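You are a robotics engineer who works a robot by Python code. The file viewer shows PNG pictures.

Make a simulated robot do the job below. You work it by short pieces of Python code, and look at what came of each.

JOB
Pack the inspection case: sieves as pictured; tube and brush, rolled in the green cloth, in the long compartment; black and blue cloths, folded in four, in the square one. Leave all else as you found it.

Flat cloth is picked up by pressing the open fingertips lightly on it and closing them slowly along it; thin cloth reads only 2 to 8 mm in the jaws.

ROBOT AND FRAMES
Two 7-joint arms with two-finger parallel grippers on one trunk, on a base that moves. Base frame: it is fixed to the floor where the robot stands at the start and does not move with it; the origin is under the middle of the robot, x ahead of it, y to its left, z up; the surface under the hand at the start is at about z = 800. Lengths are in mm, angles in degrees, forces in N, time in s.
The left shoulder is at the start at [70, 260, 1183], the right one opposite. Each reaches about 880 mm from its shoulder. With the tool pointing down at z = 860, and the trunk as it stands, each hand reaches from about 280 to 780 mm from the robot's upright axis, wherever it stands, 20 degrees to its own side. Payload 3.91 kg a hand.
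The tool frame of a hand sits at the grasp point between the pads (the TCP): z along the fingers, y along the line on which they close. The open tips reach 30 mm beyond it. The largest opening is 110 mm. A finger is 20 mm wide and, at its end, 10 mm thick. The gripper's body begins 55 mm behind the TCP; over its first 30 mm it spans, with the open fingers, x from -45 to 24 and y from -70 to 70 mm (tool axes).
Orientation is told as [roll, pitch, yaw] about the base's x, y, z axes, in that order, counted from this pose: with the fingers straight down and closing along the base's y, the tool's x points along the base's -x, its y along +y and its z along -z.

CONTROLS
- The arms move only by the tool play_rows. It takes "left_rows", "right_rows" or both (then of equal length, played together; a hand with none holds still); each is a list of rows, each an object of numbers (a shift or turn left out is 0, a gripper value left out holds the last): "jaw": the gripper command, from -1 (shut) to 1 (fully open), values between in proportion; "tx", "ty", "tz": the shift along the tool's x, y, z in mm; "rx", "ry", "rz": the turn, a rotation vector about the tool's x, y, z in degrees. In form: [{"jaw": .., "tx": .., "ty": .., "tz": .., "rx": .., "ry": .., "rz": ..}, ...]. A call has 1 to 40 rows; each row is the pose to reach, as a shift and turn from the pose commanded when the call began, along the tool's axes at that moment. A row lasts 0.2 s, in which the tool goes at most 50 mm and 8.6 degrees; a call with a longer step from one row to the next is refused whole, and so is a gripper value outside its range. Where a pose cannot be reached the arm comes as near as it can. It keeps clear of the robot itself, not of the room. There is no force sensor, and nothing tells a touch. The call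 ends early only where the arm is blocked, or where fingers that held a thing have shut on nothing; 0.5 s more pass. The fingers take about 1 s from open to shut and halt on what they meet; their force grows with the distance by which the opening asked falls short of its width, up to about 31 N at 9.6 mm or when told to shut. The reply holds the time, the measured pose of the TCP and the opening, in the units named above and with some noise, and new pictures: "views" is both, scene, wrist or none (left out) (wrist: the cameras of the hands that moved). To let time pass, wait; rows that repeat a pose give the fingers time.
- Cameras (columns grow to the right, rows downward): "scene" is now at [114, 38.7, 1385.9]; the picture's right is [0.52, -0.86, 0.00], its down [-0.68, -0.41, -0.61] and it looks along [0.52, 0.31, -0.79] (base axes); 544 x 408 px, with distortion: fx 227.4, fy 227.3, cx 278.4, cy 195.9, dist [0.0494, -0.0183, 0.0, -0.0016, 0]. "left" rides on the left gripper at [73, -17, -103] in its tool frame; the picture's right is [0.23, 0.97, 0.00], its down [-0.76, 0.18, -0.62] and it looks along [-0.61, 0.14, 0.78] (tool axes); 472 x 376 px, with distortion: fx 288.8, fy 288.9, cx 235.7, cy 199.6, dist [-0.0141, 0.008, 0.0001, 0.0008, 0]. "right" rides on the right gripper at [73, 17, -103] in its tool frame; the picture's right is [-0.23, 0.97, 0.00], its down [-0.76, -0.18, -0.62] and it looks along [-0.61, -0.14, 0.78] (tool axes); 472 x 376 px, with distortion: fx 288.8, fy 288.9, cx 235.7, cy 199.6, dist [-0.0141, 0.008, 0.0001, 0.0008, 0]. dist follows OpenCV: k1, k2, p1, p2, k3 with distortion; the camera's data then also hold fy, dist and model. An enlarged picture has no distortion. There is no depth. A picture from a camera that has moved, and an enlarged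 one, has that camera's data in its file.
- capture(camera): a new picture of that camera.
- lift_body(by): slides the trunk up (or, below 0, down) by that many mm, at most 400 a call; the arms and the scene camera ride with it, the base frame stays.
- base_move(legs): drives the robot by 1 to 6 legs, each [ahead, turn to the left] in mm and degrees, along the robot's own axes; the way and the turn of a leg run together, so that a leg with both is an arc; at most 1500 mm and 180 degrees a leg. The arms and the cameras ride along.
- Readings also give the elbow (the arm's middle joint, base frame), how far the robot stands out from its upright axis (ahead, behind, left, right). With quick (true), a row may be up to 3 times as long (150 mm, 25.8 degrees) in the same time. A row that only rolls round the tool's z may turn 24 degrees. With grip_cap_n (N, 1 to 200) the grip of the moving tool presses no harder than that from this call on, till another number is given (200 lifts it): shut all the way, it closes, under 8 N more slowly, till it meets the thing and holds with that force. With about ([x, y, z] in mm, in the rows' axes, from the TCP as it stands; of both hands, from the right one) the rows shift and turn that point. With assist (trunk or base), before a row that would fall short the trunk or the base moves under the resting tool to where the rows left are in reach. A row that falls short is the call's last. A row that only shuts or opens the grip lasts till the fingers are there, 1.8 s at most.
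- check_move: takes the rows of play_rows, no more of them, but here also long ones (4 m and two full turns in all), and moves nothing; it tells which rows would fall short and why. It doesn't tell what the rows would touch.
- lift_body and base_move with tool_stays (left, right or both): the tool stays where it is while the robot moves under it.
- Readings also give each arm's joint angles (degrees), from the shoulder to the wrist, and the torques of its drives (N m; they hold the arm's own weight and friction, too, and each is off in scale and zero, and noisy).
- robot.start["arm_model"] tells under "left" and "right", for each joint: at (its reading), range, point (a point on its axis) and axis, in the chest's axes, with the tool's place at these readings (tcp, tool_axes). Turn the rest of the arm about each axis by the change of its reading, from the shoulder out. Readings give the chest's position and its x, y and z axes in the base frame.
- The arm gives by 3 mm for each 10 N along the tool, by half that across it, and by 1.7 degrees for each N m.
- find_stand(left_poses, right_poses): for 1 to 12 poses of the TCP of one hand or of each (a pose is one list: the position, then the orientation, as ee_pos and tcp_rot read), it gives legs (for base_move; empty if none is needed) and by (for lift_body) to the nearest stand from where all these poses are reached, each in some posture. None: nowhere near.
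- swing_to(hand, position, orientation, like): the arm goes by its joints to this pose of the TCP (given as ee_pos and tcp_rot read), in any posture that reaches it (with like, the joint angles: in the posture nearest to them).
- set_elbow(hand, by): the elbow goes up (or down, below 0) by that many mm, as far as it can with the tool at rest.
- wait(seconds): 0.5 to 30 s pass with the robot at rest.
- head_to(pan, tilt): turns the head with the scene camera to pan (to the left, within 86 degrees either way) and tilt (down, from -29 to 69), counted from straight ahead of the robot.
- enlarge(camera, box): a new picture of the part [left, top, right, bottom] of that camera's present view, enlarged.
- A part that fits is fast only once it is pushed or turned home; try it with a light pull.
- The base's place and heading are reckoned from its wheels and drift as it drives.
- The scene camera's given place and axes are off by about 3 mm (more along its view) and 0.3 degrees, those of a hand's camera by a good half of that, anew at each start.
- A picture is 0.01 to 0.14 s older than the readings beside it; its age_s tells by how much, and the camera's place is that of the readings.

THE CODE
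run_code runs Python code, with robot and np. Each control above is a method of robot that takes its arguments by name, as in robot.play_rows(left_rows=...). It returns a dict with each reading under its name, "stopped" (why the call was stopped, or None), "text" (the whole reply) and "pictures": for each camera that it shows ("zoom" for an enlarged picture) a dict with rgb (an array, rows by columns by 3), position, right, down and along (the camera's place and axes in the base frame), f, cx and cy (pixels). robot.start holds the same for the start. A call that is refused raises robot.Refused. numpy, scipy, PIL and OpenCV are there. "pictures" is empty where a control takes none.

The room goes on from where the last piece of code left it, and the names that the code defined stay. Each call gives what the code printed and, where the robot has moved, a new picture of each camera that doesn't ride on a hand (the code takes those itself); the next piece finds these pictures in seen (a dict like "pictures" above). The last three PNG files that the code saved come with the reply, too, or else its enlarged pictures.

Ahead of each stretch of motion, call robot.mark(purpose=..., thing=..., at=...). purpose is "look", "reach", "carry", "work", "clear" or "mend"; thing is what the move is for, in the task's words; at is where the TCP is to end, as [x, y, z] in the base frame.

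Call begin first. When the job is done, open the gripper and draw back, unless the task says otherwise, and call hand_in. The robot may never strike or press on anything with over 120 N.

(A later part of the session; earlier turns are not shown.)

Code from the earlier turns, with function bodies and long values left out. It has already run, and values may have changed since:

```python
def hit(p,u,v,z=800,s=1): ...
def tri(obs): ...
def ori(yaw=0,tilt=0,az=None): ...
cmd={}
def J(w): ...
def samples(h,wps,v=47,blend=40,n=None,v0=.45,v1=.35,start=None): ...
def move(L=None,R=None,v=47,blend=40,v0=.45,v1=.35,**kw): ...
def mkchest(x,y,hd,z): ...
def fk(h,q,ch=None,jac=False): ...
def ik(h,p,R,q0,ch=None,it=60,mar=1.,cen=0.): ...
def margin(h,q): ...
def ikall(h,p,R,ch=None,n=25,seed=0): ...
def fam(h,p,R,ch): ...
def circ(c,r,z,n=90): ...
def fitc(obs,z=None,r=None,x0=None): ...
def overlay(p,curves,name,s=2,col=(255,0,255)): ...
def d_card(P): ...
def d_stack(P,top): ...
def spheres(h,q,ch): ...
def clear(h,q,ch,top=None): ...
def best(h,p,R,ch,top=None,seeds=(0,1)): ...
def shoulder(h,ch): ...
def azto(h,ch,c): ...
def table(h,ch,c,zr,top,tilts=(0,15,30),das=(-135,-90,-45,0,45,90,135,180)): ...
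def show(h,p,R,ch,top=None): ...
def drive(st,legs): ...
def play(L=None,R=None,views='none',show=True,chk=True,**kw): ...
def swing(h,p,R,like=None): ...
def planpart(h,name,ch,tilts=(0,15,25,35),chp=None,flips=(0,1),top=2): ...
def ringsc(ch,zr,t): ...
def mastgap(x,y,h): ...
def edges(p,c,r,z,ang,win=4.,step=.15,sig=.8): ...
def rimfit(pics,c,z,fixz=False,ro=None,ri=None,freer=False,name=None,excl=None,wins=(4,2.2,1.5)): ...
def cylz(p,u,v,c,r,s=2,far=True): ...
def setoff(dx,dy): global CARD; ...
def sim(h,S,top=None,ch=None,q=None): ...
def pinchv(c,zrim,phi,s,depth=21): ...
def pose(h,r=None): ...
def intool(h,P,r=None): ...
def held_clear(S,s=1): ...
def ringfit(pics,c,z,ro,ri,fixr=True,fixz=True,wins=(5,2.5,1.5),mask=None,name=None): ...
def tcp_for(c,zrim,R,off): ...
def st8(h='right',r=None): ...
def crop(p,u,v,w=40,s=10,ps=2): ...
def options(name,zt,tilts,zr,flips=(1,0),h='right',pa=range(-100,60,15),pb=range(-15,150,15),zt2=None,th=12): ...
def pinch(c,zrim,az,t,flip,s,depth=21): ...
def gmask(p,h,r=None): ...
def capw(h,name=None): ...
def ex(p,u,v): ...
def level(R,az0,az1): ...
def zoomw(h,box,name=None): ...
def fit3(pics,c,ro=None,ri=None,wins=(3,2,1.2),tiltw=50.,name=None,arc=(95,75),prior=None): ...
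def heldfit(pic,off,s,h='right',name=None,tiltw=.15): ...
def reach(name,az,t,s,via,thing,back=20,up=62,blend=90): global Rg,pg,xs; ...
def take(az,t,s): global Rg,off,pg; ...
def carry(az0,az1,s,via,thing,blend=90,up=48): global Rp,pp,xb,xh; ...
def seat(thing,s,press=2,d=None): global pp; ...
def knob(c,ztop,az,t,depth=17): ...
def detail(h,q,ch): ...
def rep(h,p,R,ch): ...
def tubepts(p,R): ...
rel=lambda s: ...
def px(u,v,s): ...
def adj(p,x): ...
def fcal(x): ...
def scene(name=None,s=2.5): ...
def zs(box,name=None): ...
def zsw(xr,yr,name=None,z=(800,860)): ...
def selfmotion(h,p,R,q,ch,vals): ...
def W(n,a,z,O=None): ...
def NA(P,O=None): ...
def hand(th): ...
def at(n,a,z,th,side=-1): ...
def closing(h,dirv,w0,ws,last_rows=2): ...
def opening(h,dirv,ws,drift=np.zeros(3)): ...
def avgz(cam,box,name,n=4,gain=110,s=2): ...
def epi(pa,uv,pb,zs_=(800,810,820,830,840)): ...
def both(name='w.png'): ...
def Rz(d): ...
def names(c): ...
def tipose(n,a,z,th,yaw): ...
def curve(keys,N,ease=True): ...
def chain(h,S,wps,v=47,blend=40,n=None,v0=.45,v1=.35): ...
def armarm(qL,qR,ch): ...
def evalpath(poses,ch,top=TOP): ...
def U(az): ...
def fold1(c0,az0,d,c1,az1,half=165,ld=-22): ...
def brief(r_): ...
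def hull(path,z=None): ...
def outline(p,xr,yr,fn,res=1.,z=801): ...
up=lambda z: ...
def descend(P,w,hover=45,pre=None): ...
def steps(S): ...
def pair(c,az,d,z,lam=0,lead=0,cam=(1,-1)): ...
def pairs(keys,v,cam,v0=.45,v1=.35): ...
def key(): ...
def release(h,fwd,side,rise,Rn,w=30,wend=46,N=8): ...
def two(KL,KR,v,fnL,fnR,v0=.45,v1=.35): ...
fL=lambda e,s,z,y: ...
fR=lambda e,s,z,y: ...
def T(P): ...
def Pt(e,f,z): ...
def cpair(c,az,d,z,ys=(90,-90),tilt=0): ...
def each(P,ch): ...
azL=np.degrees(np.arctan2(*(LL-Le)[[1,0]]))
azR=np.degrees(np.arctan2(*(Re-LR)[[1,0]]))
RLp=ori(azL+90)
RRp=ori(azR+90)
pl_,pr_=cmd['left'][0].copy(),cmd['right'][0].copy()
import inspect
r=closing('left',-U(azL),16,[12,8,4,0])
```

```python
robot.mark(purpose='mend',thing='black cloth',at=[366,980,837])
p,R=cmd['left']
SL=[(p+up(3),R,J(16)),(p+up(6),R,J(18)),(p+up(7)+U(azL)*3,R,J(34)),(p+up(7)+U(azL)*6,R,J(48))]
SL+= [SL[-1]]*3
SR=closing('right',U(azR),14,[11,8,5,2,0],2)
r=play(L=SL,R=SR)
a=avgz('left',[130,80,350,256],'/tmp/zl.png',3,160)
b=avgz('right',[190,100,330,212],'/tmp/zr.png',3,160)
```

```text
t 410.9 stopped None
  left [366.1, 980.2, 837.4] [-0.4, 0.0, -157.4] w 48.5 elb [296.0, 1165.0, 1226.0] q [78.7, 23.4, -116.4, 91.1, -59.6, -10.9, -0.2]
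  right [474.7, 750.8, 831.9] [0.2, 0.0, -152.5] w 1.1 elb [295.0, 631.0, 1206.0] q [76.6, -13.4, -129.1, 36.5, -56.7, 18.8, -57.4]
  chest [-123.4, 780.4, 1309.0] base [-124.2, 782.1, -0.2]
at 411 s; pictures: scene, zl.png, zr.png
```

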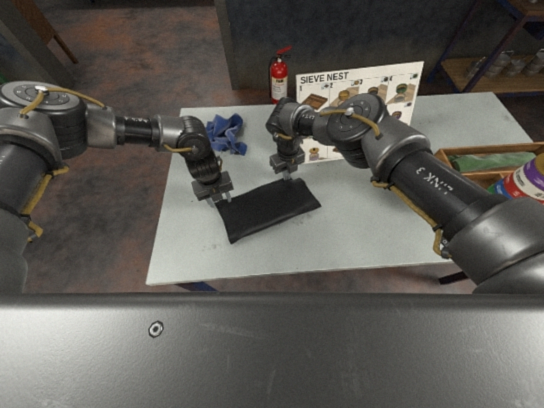

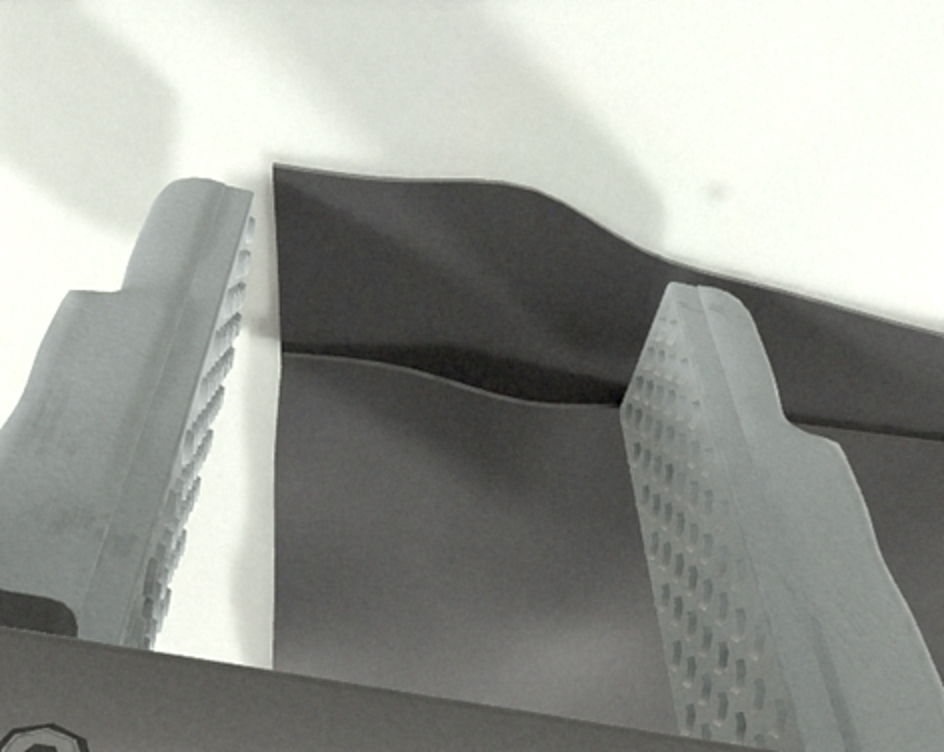

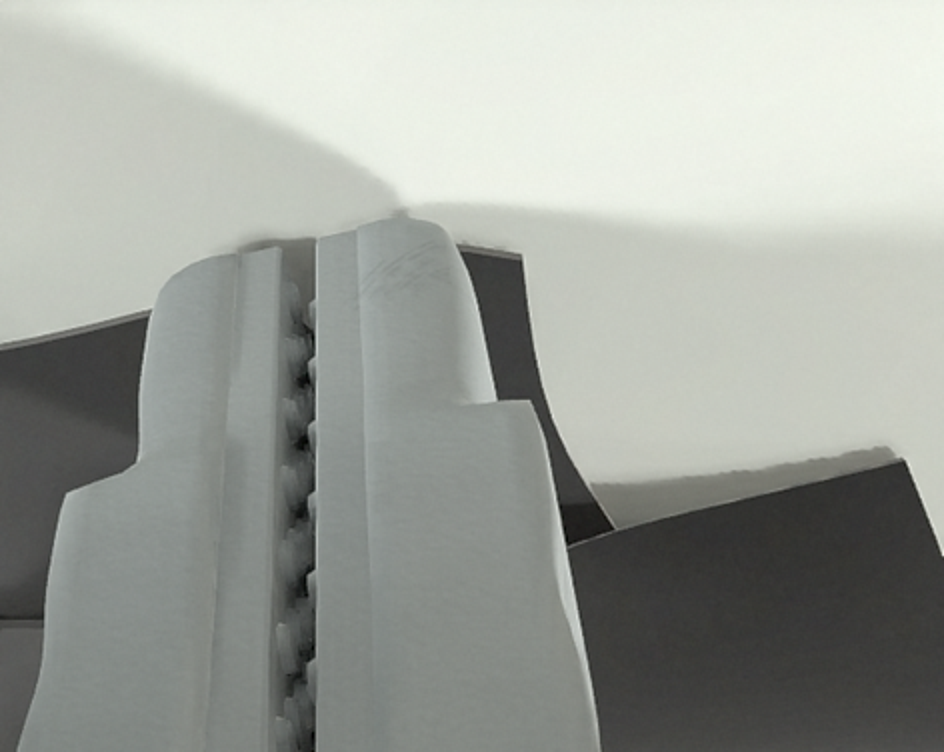

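```python
for nm,(u,v) in dict(corner=(274,163),e1=(400,180),e2=(510,182),e3=(660,256),e4=(800,292),e5=(940,330),topc=(281,353),top2=(530,403),top3=(940,438)).items():
    print(nm,np.round(hit(a,u,v,801,2),1))
print(cmd['left'][0], cmd['left'][0]+U(azL)*24, cmd['left'][0]-U(azL)*24)
ws=[]
for i in range(5):
    r=robot.capture(camera='right'); 
    ws.append([k for k in r.keys()] if i==0 else None)
print(ws[0])
print(r['text'][:1500])
b=avgz('right',[205,120,275,230],'/tmp/zr.png',5,200)
```

```text
corner [ 366.6 1006.1  801. ]
e1 [373.6 992.9 801. ]
e2 [381.1 982.2 801. ]
e3 [384.3 961.3 801. ]
e4 [390.9 943.6 801. ]
e5 [397.6 925.1 801. ]
topc [344.6 992.1 801. ]
top2 [357.7 960.9 801. ]
top3 [386.3 911.8 801. ]
[366.5 980.5 837.8] [ 357.2 1002.7  837.8] [375.8 958.4 837.8]
['stopped', 'text', 'taken', 'pictures']
taken
at 411 s; pictures: zr.png
```

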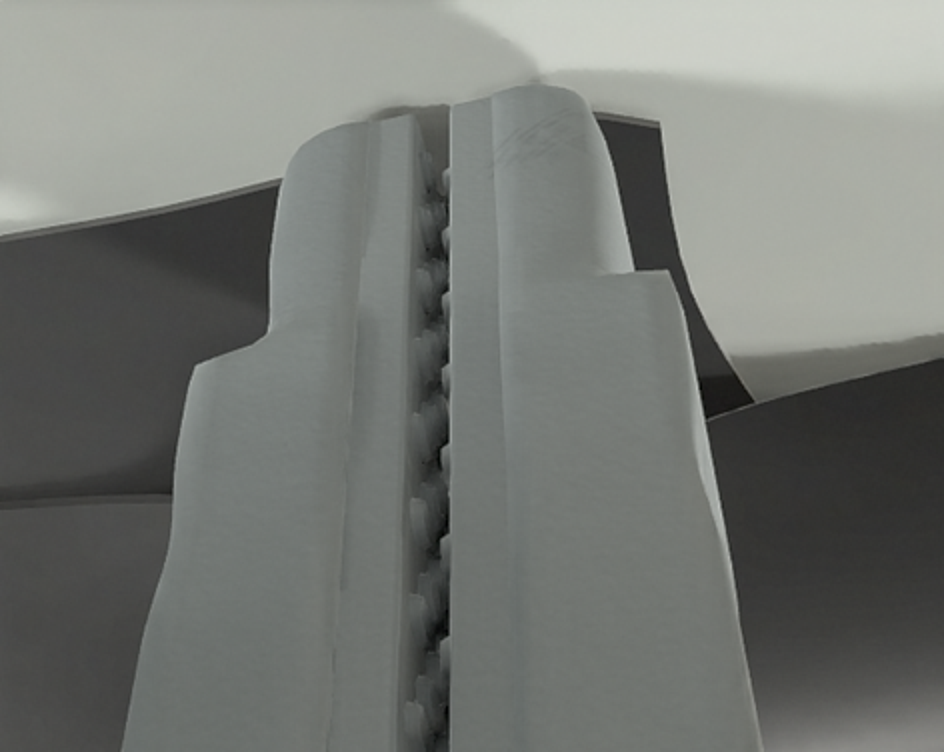

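```python
LLc=np.array([366.6,1006.1,0]); azL=111.5
RLp=ori(azL+90)
tg=LLc-U(azL)*34-U(azL-90)*7; tg[2]=830.6
robot.mark(purpose='reach',thing='black cloth',at=list(np.round(tg)))
p,R=cmd['left']
S=[(tg+up(7),RLp,J(46)),(tg+up(4),RLp,J(46)),(tg+up(1),RLp,J(46)),(tg,RLp,J(46)),(tg,RLp,J(46))]
ws=[43,40,37,34,31,28,25,22,19,16,13,10,7,4,0]
S+=[(tg-U(azL)*(46-max(w,3))/2,RLp,J(w)) for w in ws]; S+=[S[-1]]*2
r=play(L=S)
a=avgz('left',[170,100,310,212],'/tmp/zl.png',3,160)
```

```text
t 416.0 stopped None
  left [380.2, 951.3, 831.9] [0.0, 0.0, -158.6] w 2.6 elb [303.0, 1136.0, 1219.0] q [77.8, 18.8, -115.6, 85.6, -59.7, -9.3, -1.7]
  right [474.6, 751.2, 831.9] [0.2, 0.1, -152.4] w 1.1 elb [295.0, 631.0, 1206.0] q [76.6, -13.4, -129.0, 36.5, -56.6, 18.7, -57.4]
  chest [-123.8, 780.4, 1309.0] base [-124.2, 782.1, -0.2]
at 416 s; pictures: scene, zl.png
```

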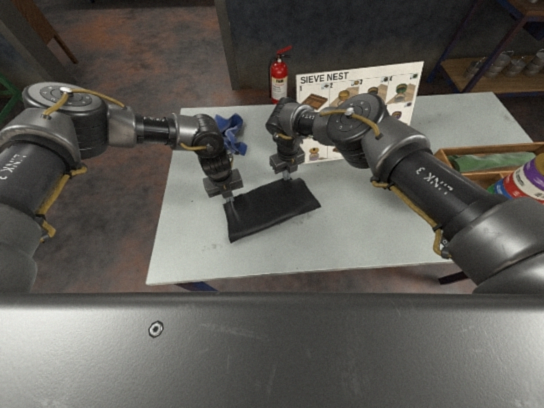

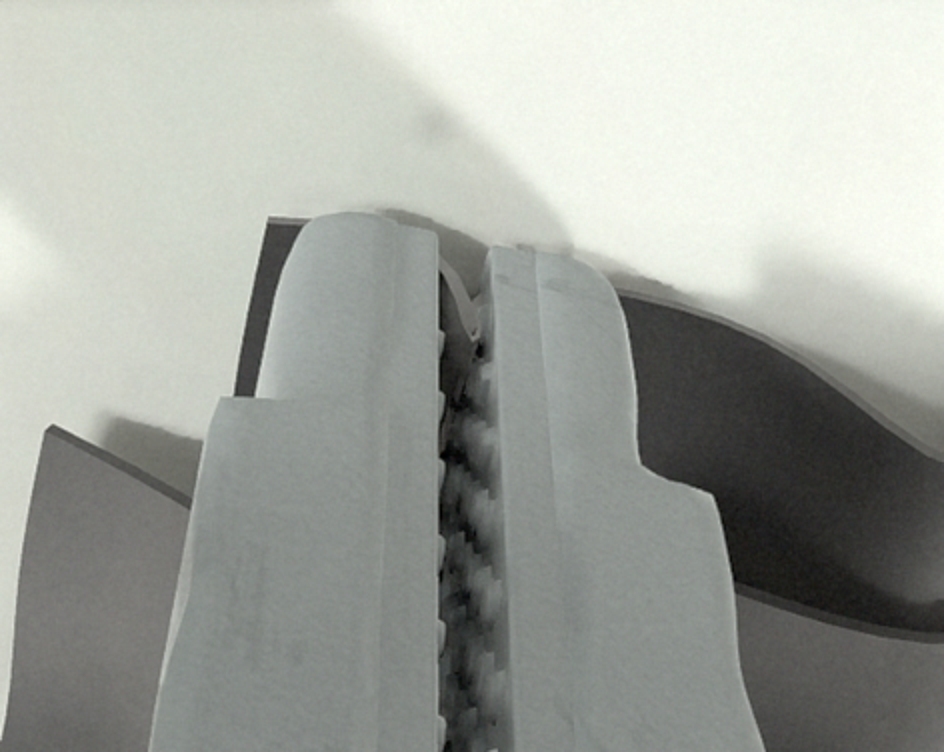

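```python
pL,RL_=cmd['left']; pR,RR_=cmd['right']
robot.mark(purpose='work',thing='black cloth',at=list(np.round(pL+up(45))))
SL=[(pL+up(z)-U(25)*d,RL_,-1) for z,d in [(4,0),(12,0),(26,2),(45,5)]]
SR=[(pR+up(z)-U(25)*d,RR_,-1) for z,d in [(4,0),(12,0),(26,2),(45,5)]]
r=play(L=SL,R=SR)
pl,pr=both('/tmp/b.png')
```

```text
t 418.0 stopped None
  left [375.9, 948.7, 874.6] [0.0, -0.1, -158.6] w 2.6 elb [306.0, 1146.0, 1246.0] q [81.9, 20.4, -113.2, 92.4, -64.3, -8.5, 3.1]
  right [469.6, 747.6, 874.7] [0.1, 0.0, -152.5] w 0.7 elb [312.0, 600.0, 1245.0] q [82.6, -8.2, -123.0, 50.0, -60.2, 13.8, -53.4]
  chest [-122.7, 780.6, 1309.0] base [-124.2, 782.1, -0.2]
at 418 s; pictures: scene, b.png
```

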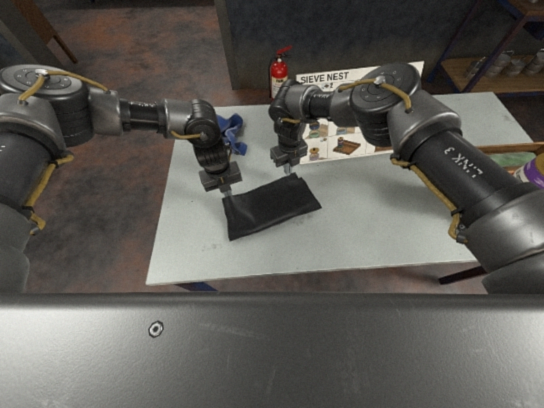

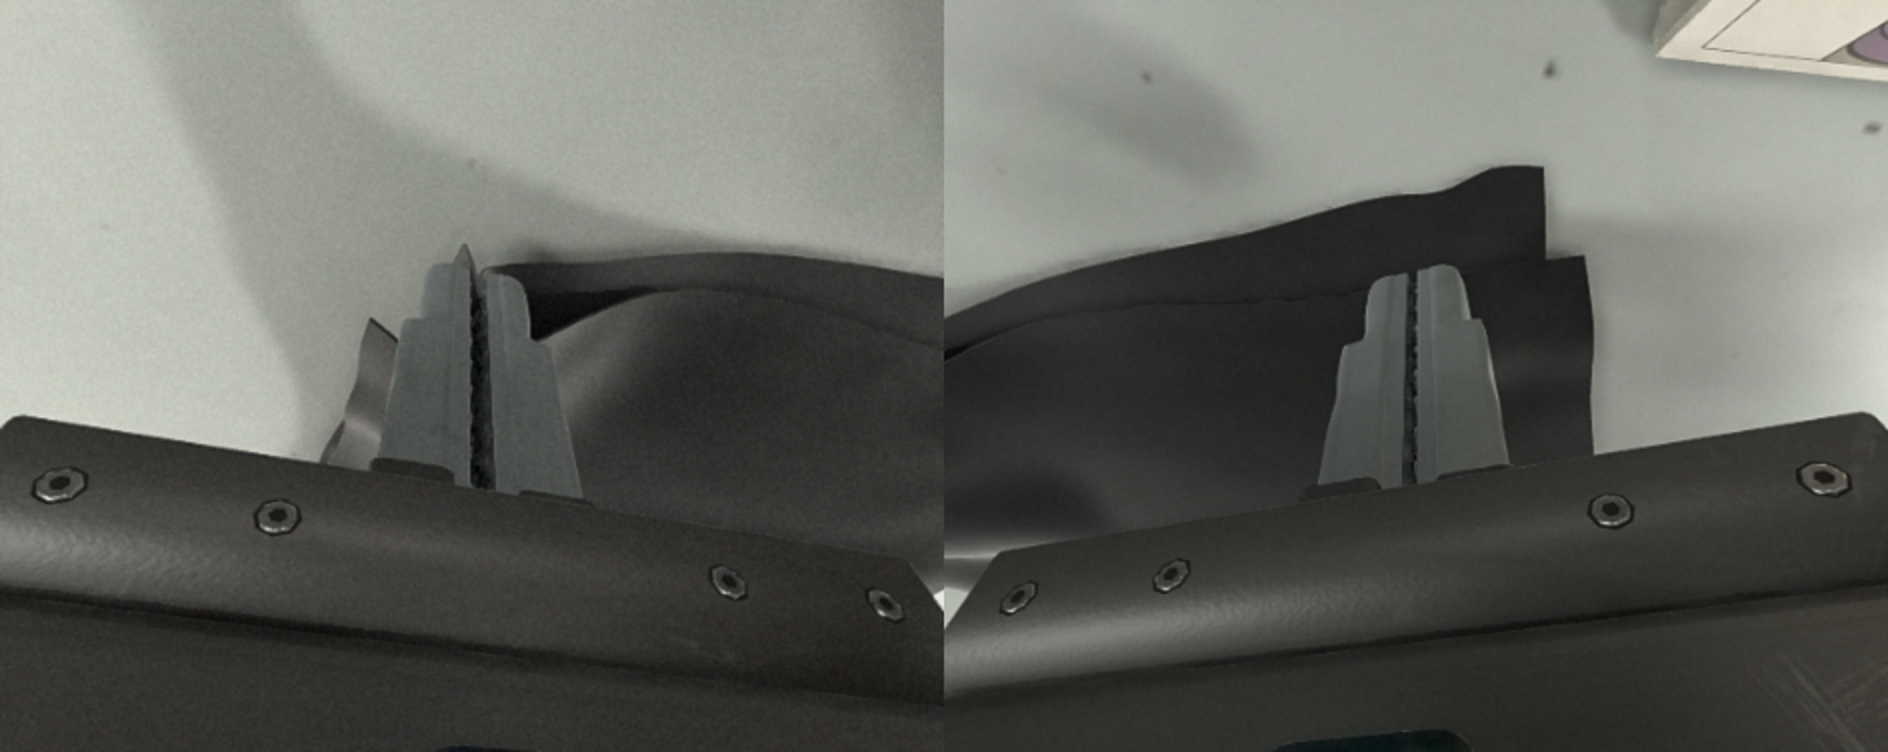

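```python
b=avgz('right',[170,50,350,194],'/tmp/zr.png',4,150)
for nm,(u,v) in dict(corner=(1544,167),e1=(1500,168),e2=(1445,191),e3=(1380,197),e4=(1250,229),e5=(1100,264),s1=(1546,255),topc=(1585,256),top2=(1470,263),top3=(1360,291)).items():
    print(nm,np.round(hit(pr,u-944,v,801,2),1))
```

```text
corner [499.9 716.7 801. ]
e1 [496.3 729.3 801. ]
e2 [485.7 743.2 801. ]
e3 [478.9 762.  801. ]
e4 [458.7 799.8 801. ]
e5 [434.3 847.1 801. ]
s1 [473.9 705.4 801. ]
topc [476.8 692.9 801. ]
top2 [465.  728.6 801. ]
top3 [445.9 761.7 801. ]
at 418 s; pictures: zr.png
```

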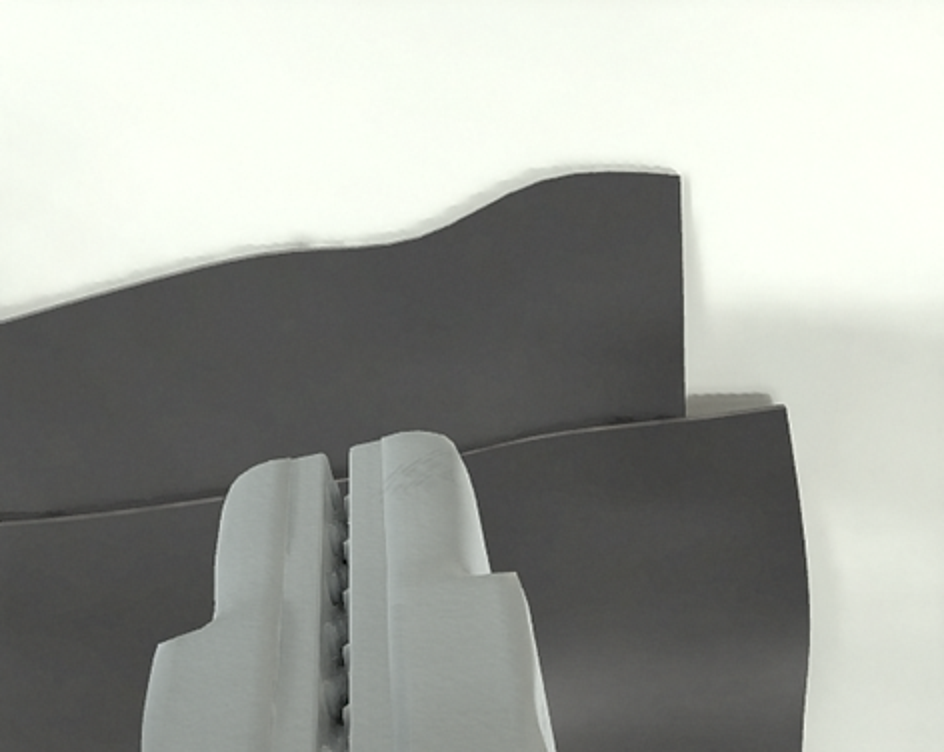

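```python
LRc=np.array([499.9,716.7,0]); azR=117
RRp=ori(azR+90)
tg=LRc+U(azR)*35-U(azR-90)*7; tg[2]=830.3
robot.mark(purpose='mend',thing='black cloth',at=list(np.round(tg)))
p,R=cmd['right']
S=[((p+tg+up(30))/2,RRp,J(25)),(tg+up(24),RRp,J(48)),(tg+up(13),RRp,J(48)),(tg+up(6),RRp,J(48)),(tg+up(2),RRp,J(48)),(tg,RRp,J(48)),(tg,RRp,J(48))]
ws=[45,42,39,36,33,30,27,24]
S+=[(tg+U(azR)*(48-max(w,3))/2,RRp,J(w)) for w in ws]
r=play(R=S)
b=avgz('right',[170,100,350,244],'/tmp/zr.png',3,160)
```

```text
t 421.3 stopped None
  left [375.4, 948.4, 874.8] [0.0, -0.1, -158.6] w 2.6 elb [306.0, 1146.0, 1246.0] q [81.9, 20.4, -113.2, 92.4, -64.3, -8.5, 3.0]
  right [473.6, 753.8, 831.9] [0.1, 0.4, -153.0] w 23.7 elb [295.0, 631.0, 1206.0] q [76.5, -13.2, -128.0, 36.9, -56.9, 17.7, -56.9]
  chest [-123.4, 780.3, 1308.9] base [-124.2, 782.1, -0.2]
at 421 s; pictures: scene, zr.png
```

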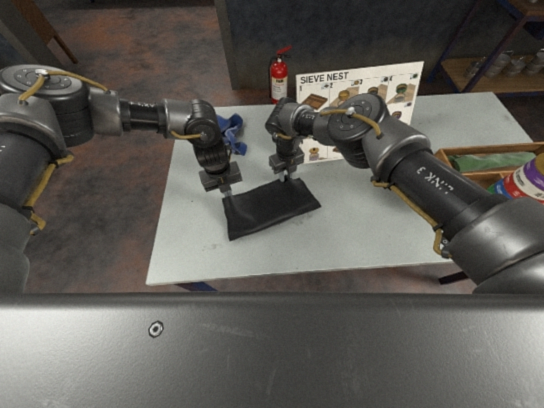

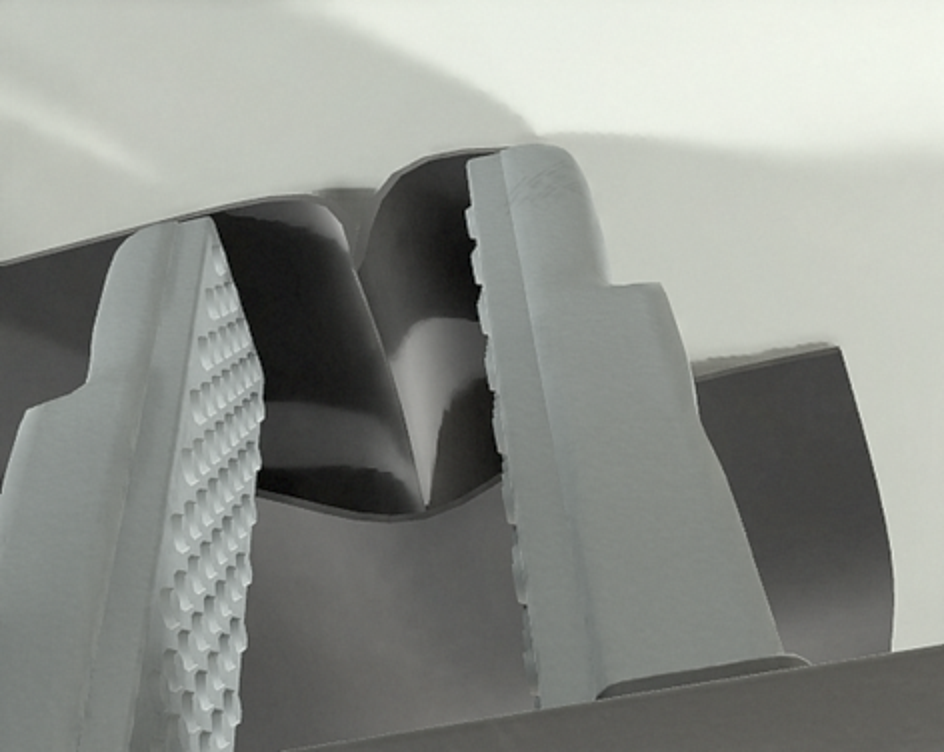

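```python
S=closing('right',U(azR),24,[21,18,15,12,8,4,0],2)
r=play(R=S)
b=avgz('right',[190,100,330,212],'/tmp/zr.png',3,160)
```

```text
t 423.7 stopped None
  left [375.5, 948.5, 874.8] [0.0, -0.1, -158.6] w 2.6 elb [306.0, 1146.0, 1246.0] q [81.9, 20.4, -113.2, 92.4, -64.3, -8.5, 3.0]
  right [468.9, 763.3, 831.8] [0.2, -0.1, -152.9] w 2.6 elb [292.0, 640.0, 1204.0] q [76.1, -14.8, -128.4, 35.6, -57.5, 18.4, -56.6]
  chest [-123.4, 780.4, 1308.9] base [-124.2, 782.1, -0.2]
at 424 s; pictures: scene, zr.png
```

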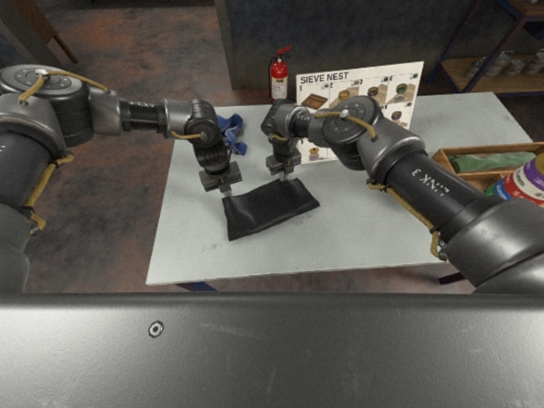

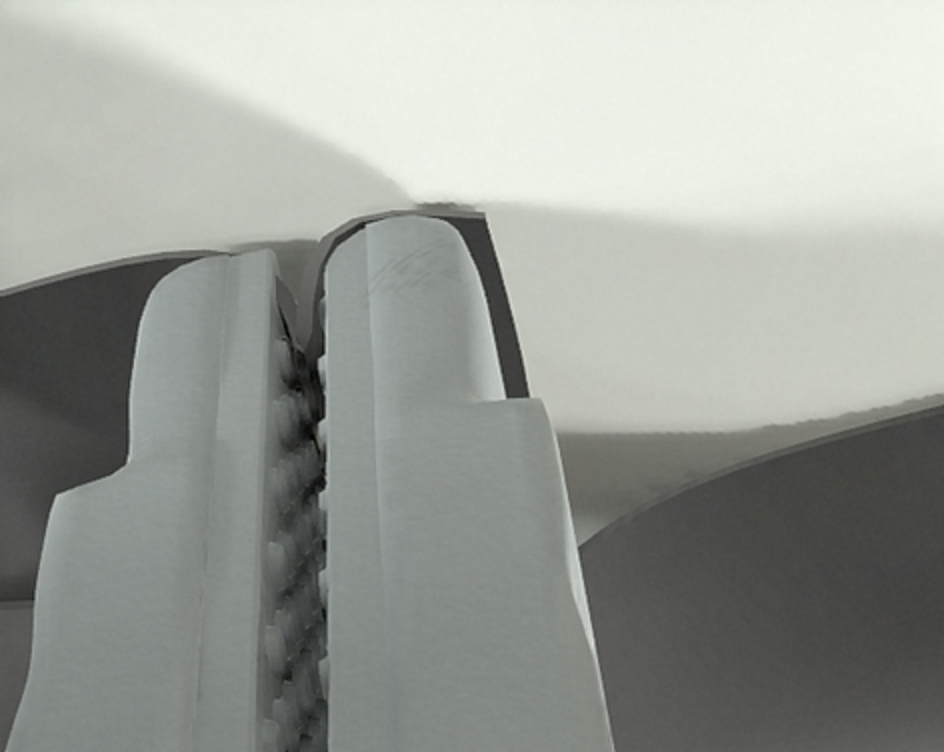

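```python
AZC=119.; DC=207.
def cp(s,z,c0=(415,856),az=None,d=None,tilt=0):
    az=AZC if az is None else az; d=DC if d is None else d
    c=np.array([c0[0],c0[1],0])+U(az-90)*s
    return cpair(c,az,d,z,(90,90),tilt)
W=[cp(-4,880,(422,856),116.5),cp(-20,980,az=118),cp(-5,1090),cp(10,1138)]
robot.mark(purpose='work',thing='black cloth',at=list(np.round(W[-1][0][0])))
pR,RR_=cmd['right']; pL,RL_=cmd['left']
L=[(pL+up(4),RL_,-1)]+[(w[0][0],w[0][1],-1) for w in W]
Rr=[(pR+up(20),RR_,-1)]+[(w[1][0],w[1][1],-1) for w in W]
SL=samples('left',L,30,40); SR=samples('right',Rr,30,40)
n=max(len(SL),len(SR)); SL=samples('left',L,30,40,n); SR=samples('right',Rr,30,40,n)
for a_,b_ in zip(SL,SR): print(np.round(a_[0]),np.round(b_[0]),round(np.linalg.norm(a_[0]-b_[0])),a_[2],b_[2])
```

```text
[375. 949. 887.] [468. 765. 842.] 211 -1.0 -1.0
[372. 947. 907.] [467. 764. 867.] 210 -1.0 -1.0
[367. 945. 931.] [465. 762. 895.] 210 -1.0 -1.0
[362. 943. 955.] [462. 761. 923.] 210 -1.0 -1.0
[356. 941. 978.] [457. 759. 950.] 210 -1.0 -1.0
[ 353.  940. 1002.] [452. 757. 977.] 209 -1.0 -1.0
[ 352.  939. 1026.] [ 449.  757. 1005.] 208 -1.0 -1.0
[ 353.  940. 1049.] [ 449.  757. 1031.] 208 -1.0 -1.0
[ 355.  942. 1073.] [ 453.  759. 1059.] 207 -1.0 -1.0
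[ 358.  943. 1097.] [ 456.  761. 1087.] 207 -1.0 -1.0
[ 362.  945. 1121.] [ 460.  763. 1113.] 207 -1.0 -1.0
[ 367.  948. 1144.] [ 466.  766. 1140.] 207 -1.0 -1.0
[ 371.  950. 1160.] [ 471.  769. 1158.] 207 -1.0 -1.0
[ 374.  951. 1168.] [ 474.  770. 1168.] 207 -1.0 -1.0
at 424 s; pictures: none, as the robot has not moved
```

```python
pre_L=[(pL+up(1),RL_,-1)]; pre_R=[(pR+up(4),RR_,-1)]
r=play(L=pre_L+SL,R=pre_R+SR)
pl,pr=both('/tmp/b.png'); p=scene('/tmp/s.png',2.5)
```

```text
t 427.2 stopped None
  left [374.8, 949.3, 1167.3] [-0.1, -0.2, -151.3] w 2.6 elb [260.0, 1155.0, 1492.0] q [122.2, 21.9, -115.2, 108.4, -68.9, 24.6, 23.2]
  right [473.3, 768.9, 1166.6] [-0.1, 0.2, -151.1] w 2.6 elb [286.0, 600.0, 1460.0] q [116.3, -8.2, -121.0, 63.3, -70.0, 38.4, -47.7]
  chest [-122.4, 780.8, 1309.9] base [-124.2, 782.1, -0.2]
at 428 s; pictures: scene, b.png, s.png
```

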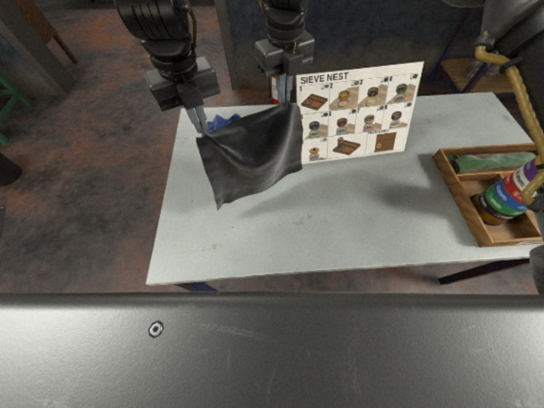

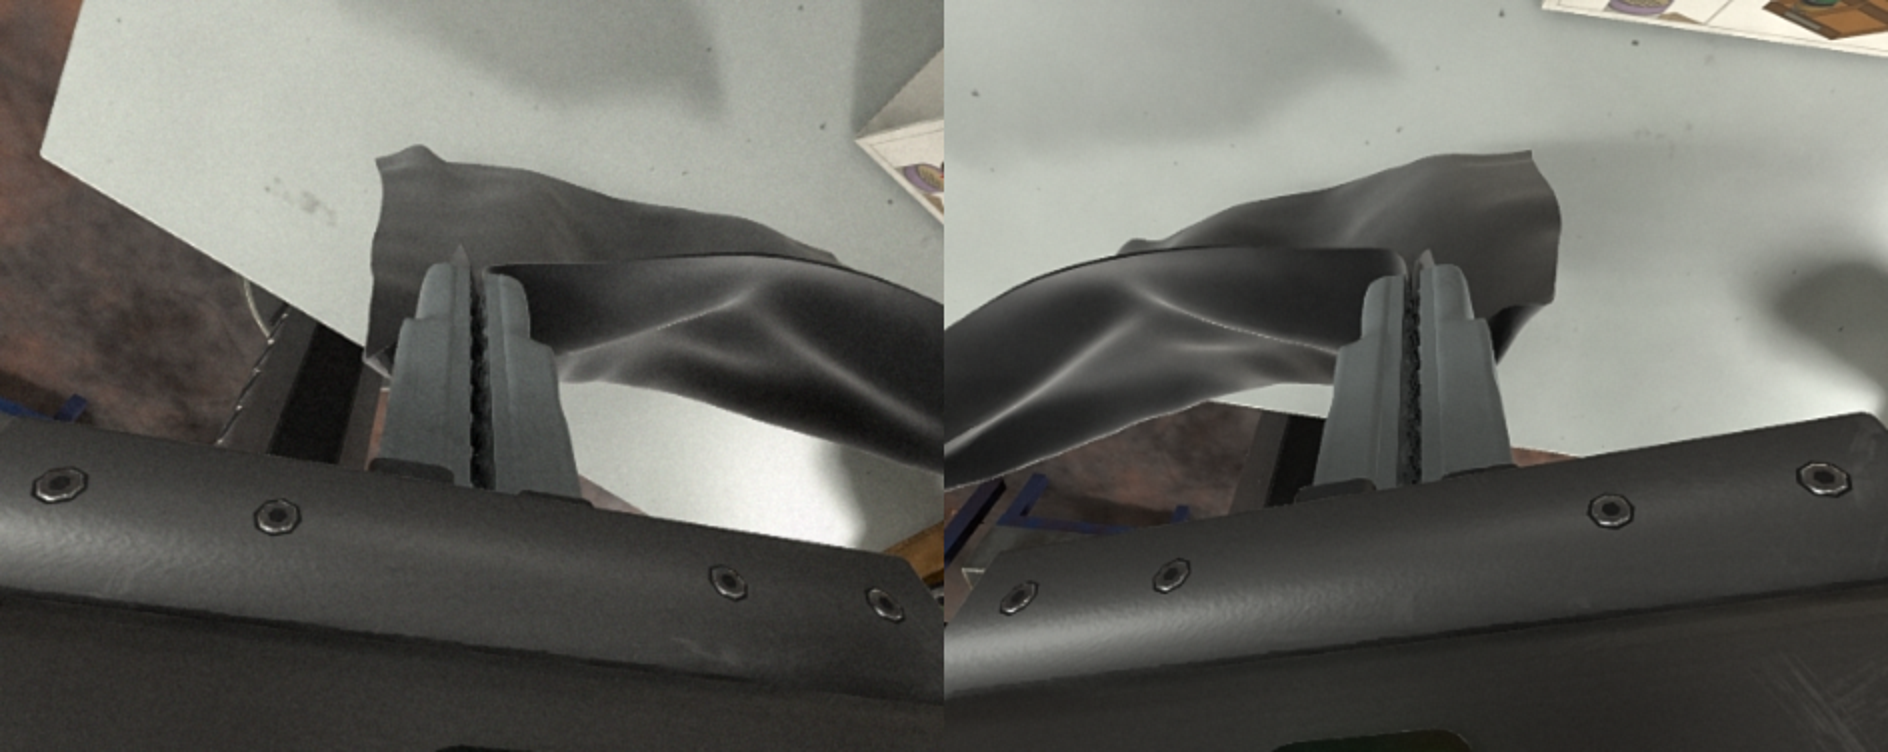

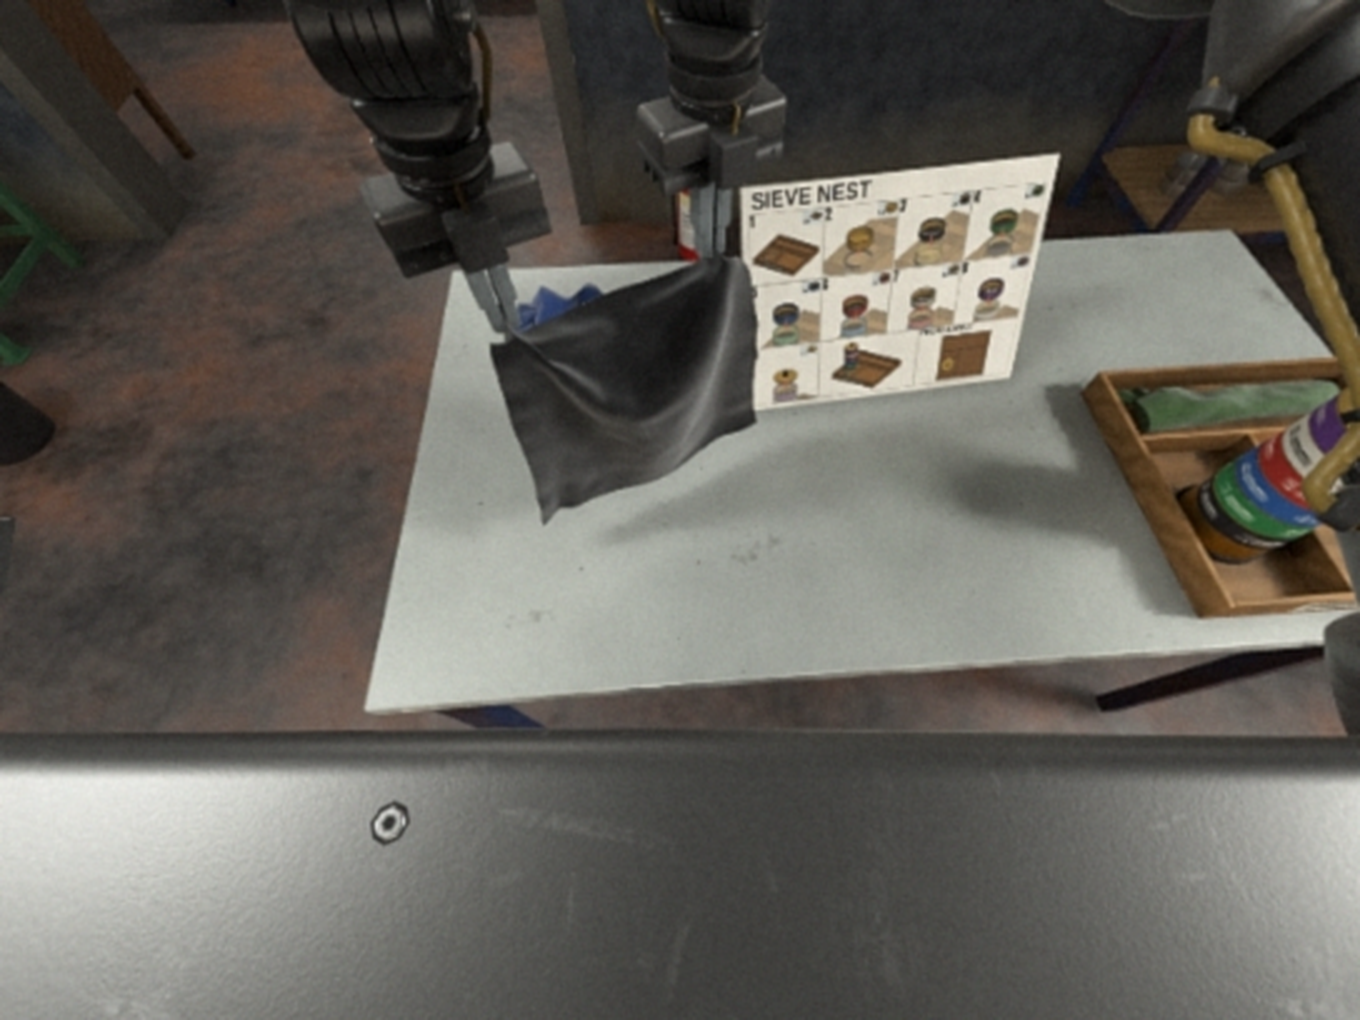

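```python
print(tri([(p,545,523,2.5),(pl,376,159,2)]))
print(tri([(p,755,423,2.5),(pr,1531-944,151,2)]))
print('side L',tri([(p,491,345,2.5),(pl,364,350,2)]))
z=robot.enlarge(camera='scene',box=[180,85,320,215])
```

```text
(array([303.3, 969.2, 877.1]), [0.9, 0.9])
(array([461.2, 696.6, 874.6]), [7.6, 7.6])
side L (array([ 344.3,  960.8, 1137.4]), [0.2, 0.2])
at 431 s; pictures: 915_zoom.png
```

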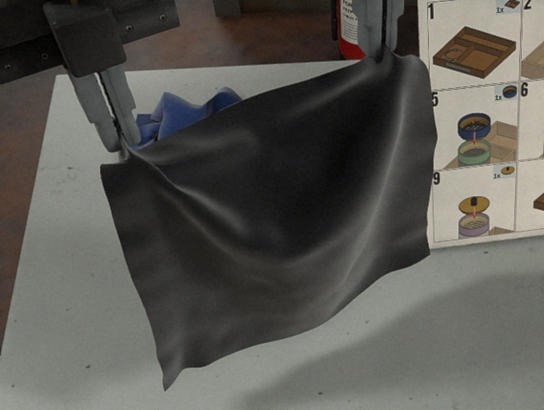

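```python
W=[cp(48,1105),cp(58,1072),cp(42,1050),cp(10,1028),cp(-45,998),cp(-98,952),cp(-140,918)]
robot.mark(purpose='work',thing='black cloth',at=list(np.round(W[-1][0][0])))
L=[(w[0][0],w[0][1],None) for w in W]; Rr=[(w[1][0],w[1][1],None) for w in W]
r=move(L=L,R=Rr,v=20,blend=25)
pl,pr=both('/tmp/b.png'); p=scene('/tmp/s.png',2.5)
```

```text
t 436.0 stopped None
  left [242.3, 878.0, 947.3] [-0.1, -0.2, -151.3] w 2.6 elb [325.0, 1065.0, 1328.0] q [95.2, 7.7, -120.8, 123.7, -61.6, -11.5, 50.3]
  right [342.8, 697.2, 946.5] [0.0, 0.2, -151.1] w 2.6 elb [325.0, 493.0, 1329.0] q [95.3, 8.1, -119.8, 102.8, -60.4, -1.2, -25.9]
  chest [-122.8, 780.4, 1309.3] base [-124.2, 782.1, -0.2]
at 436 s; pictures: scene, b.png, s.png
```

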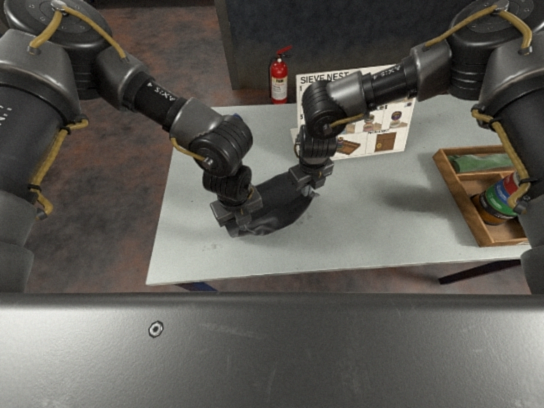

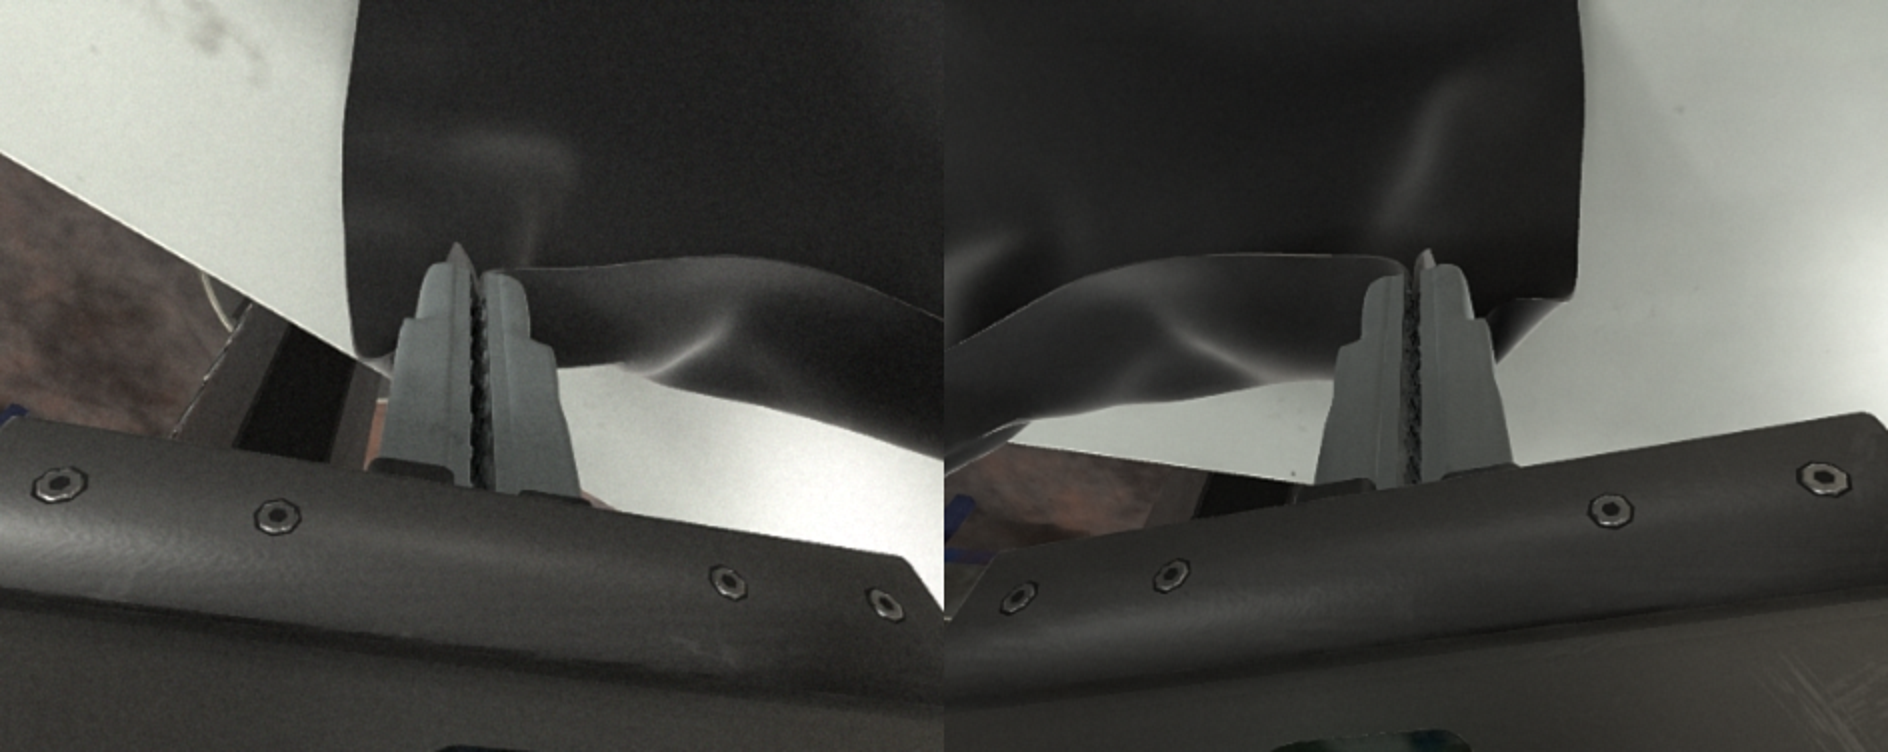

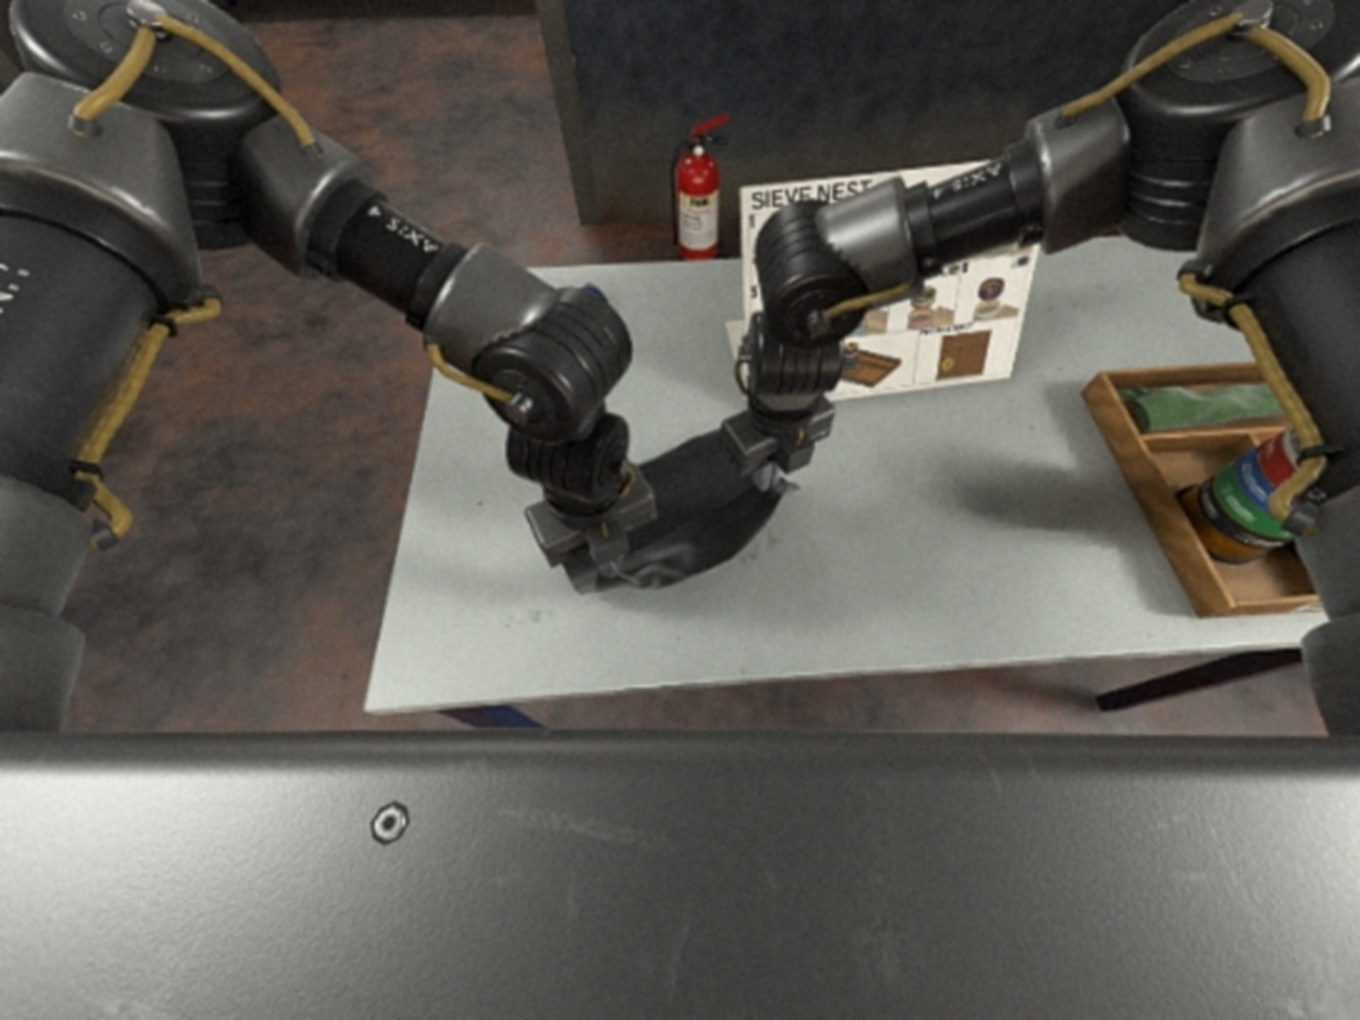

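```python
def sn(q,c0=(415,856),az=None):
    az=AZC if az is None else az
    d=np.array([q[0]-c0[0],q[1]-c0[1],0]); return np.round([d@U(az-90),d@U(az)],1)
z=avgz('scene',[245,160,305,205],'/tmp/z.png',3,120)
for u,v in [(640,465),(690,440),(722,430)]: print('far',sn(hit(p,u,v,801,2.5)))
for u,v in [(359,0),(350,70),(343,140)]: print('L',sn(hit(pl,u,v,801,2)))
for u,v in [(1579,0),(1585,90),(1583,160)]: print('R',sn(hit(pr,u-944,v,801,2)))
```

```text
far [23.2 -1.5]
far [ 27.4 -86.5]
far [  20.3 -137.8]
L [-93.8 155.1]
L [-116.7  156.1]
L [-142.6  156.4]
R [ -96.2 -172.6]
R [-125.9 -173.3]
R [-152.1 -171.1]
at 436 s; pictures: z.png
```

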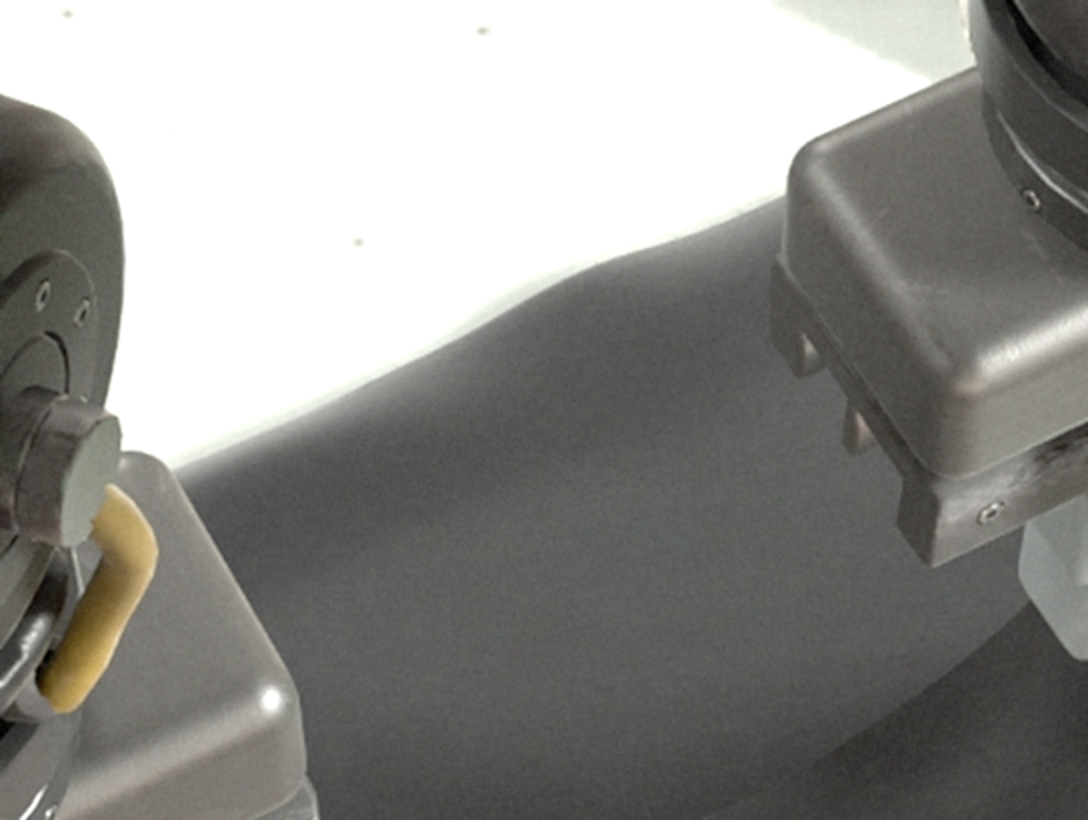

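```python
z=avgz('scene',[254,165,292,193],'/tmp/z.png',8,75)
for u,v in [(180,468),(330,405),(450,345),(540,290),(600,263),(700,232),(780,198)]:
    pass
print(z.keys() if isinstance(z,dict) else type(z))
```

```text
dict_keys(['position', 'right', 'down', 'along', 'f', 'cx', 'cy', 'age_s', 'rgb'])
at 436 s; pictures: z.png
```

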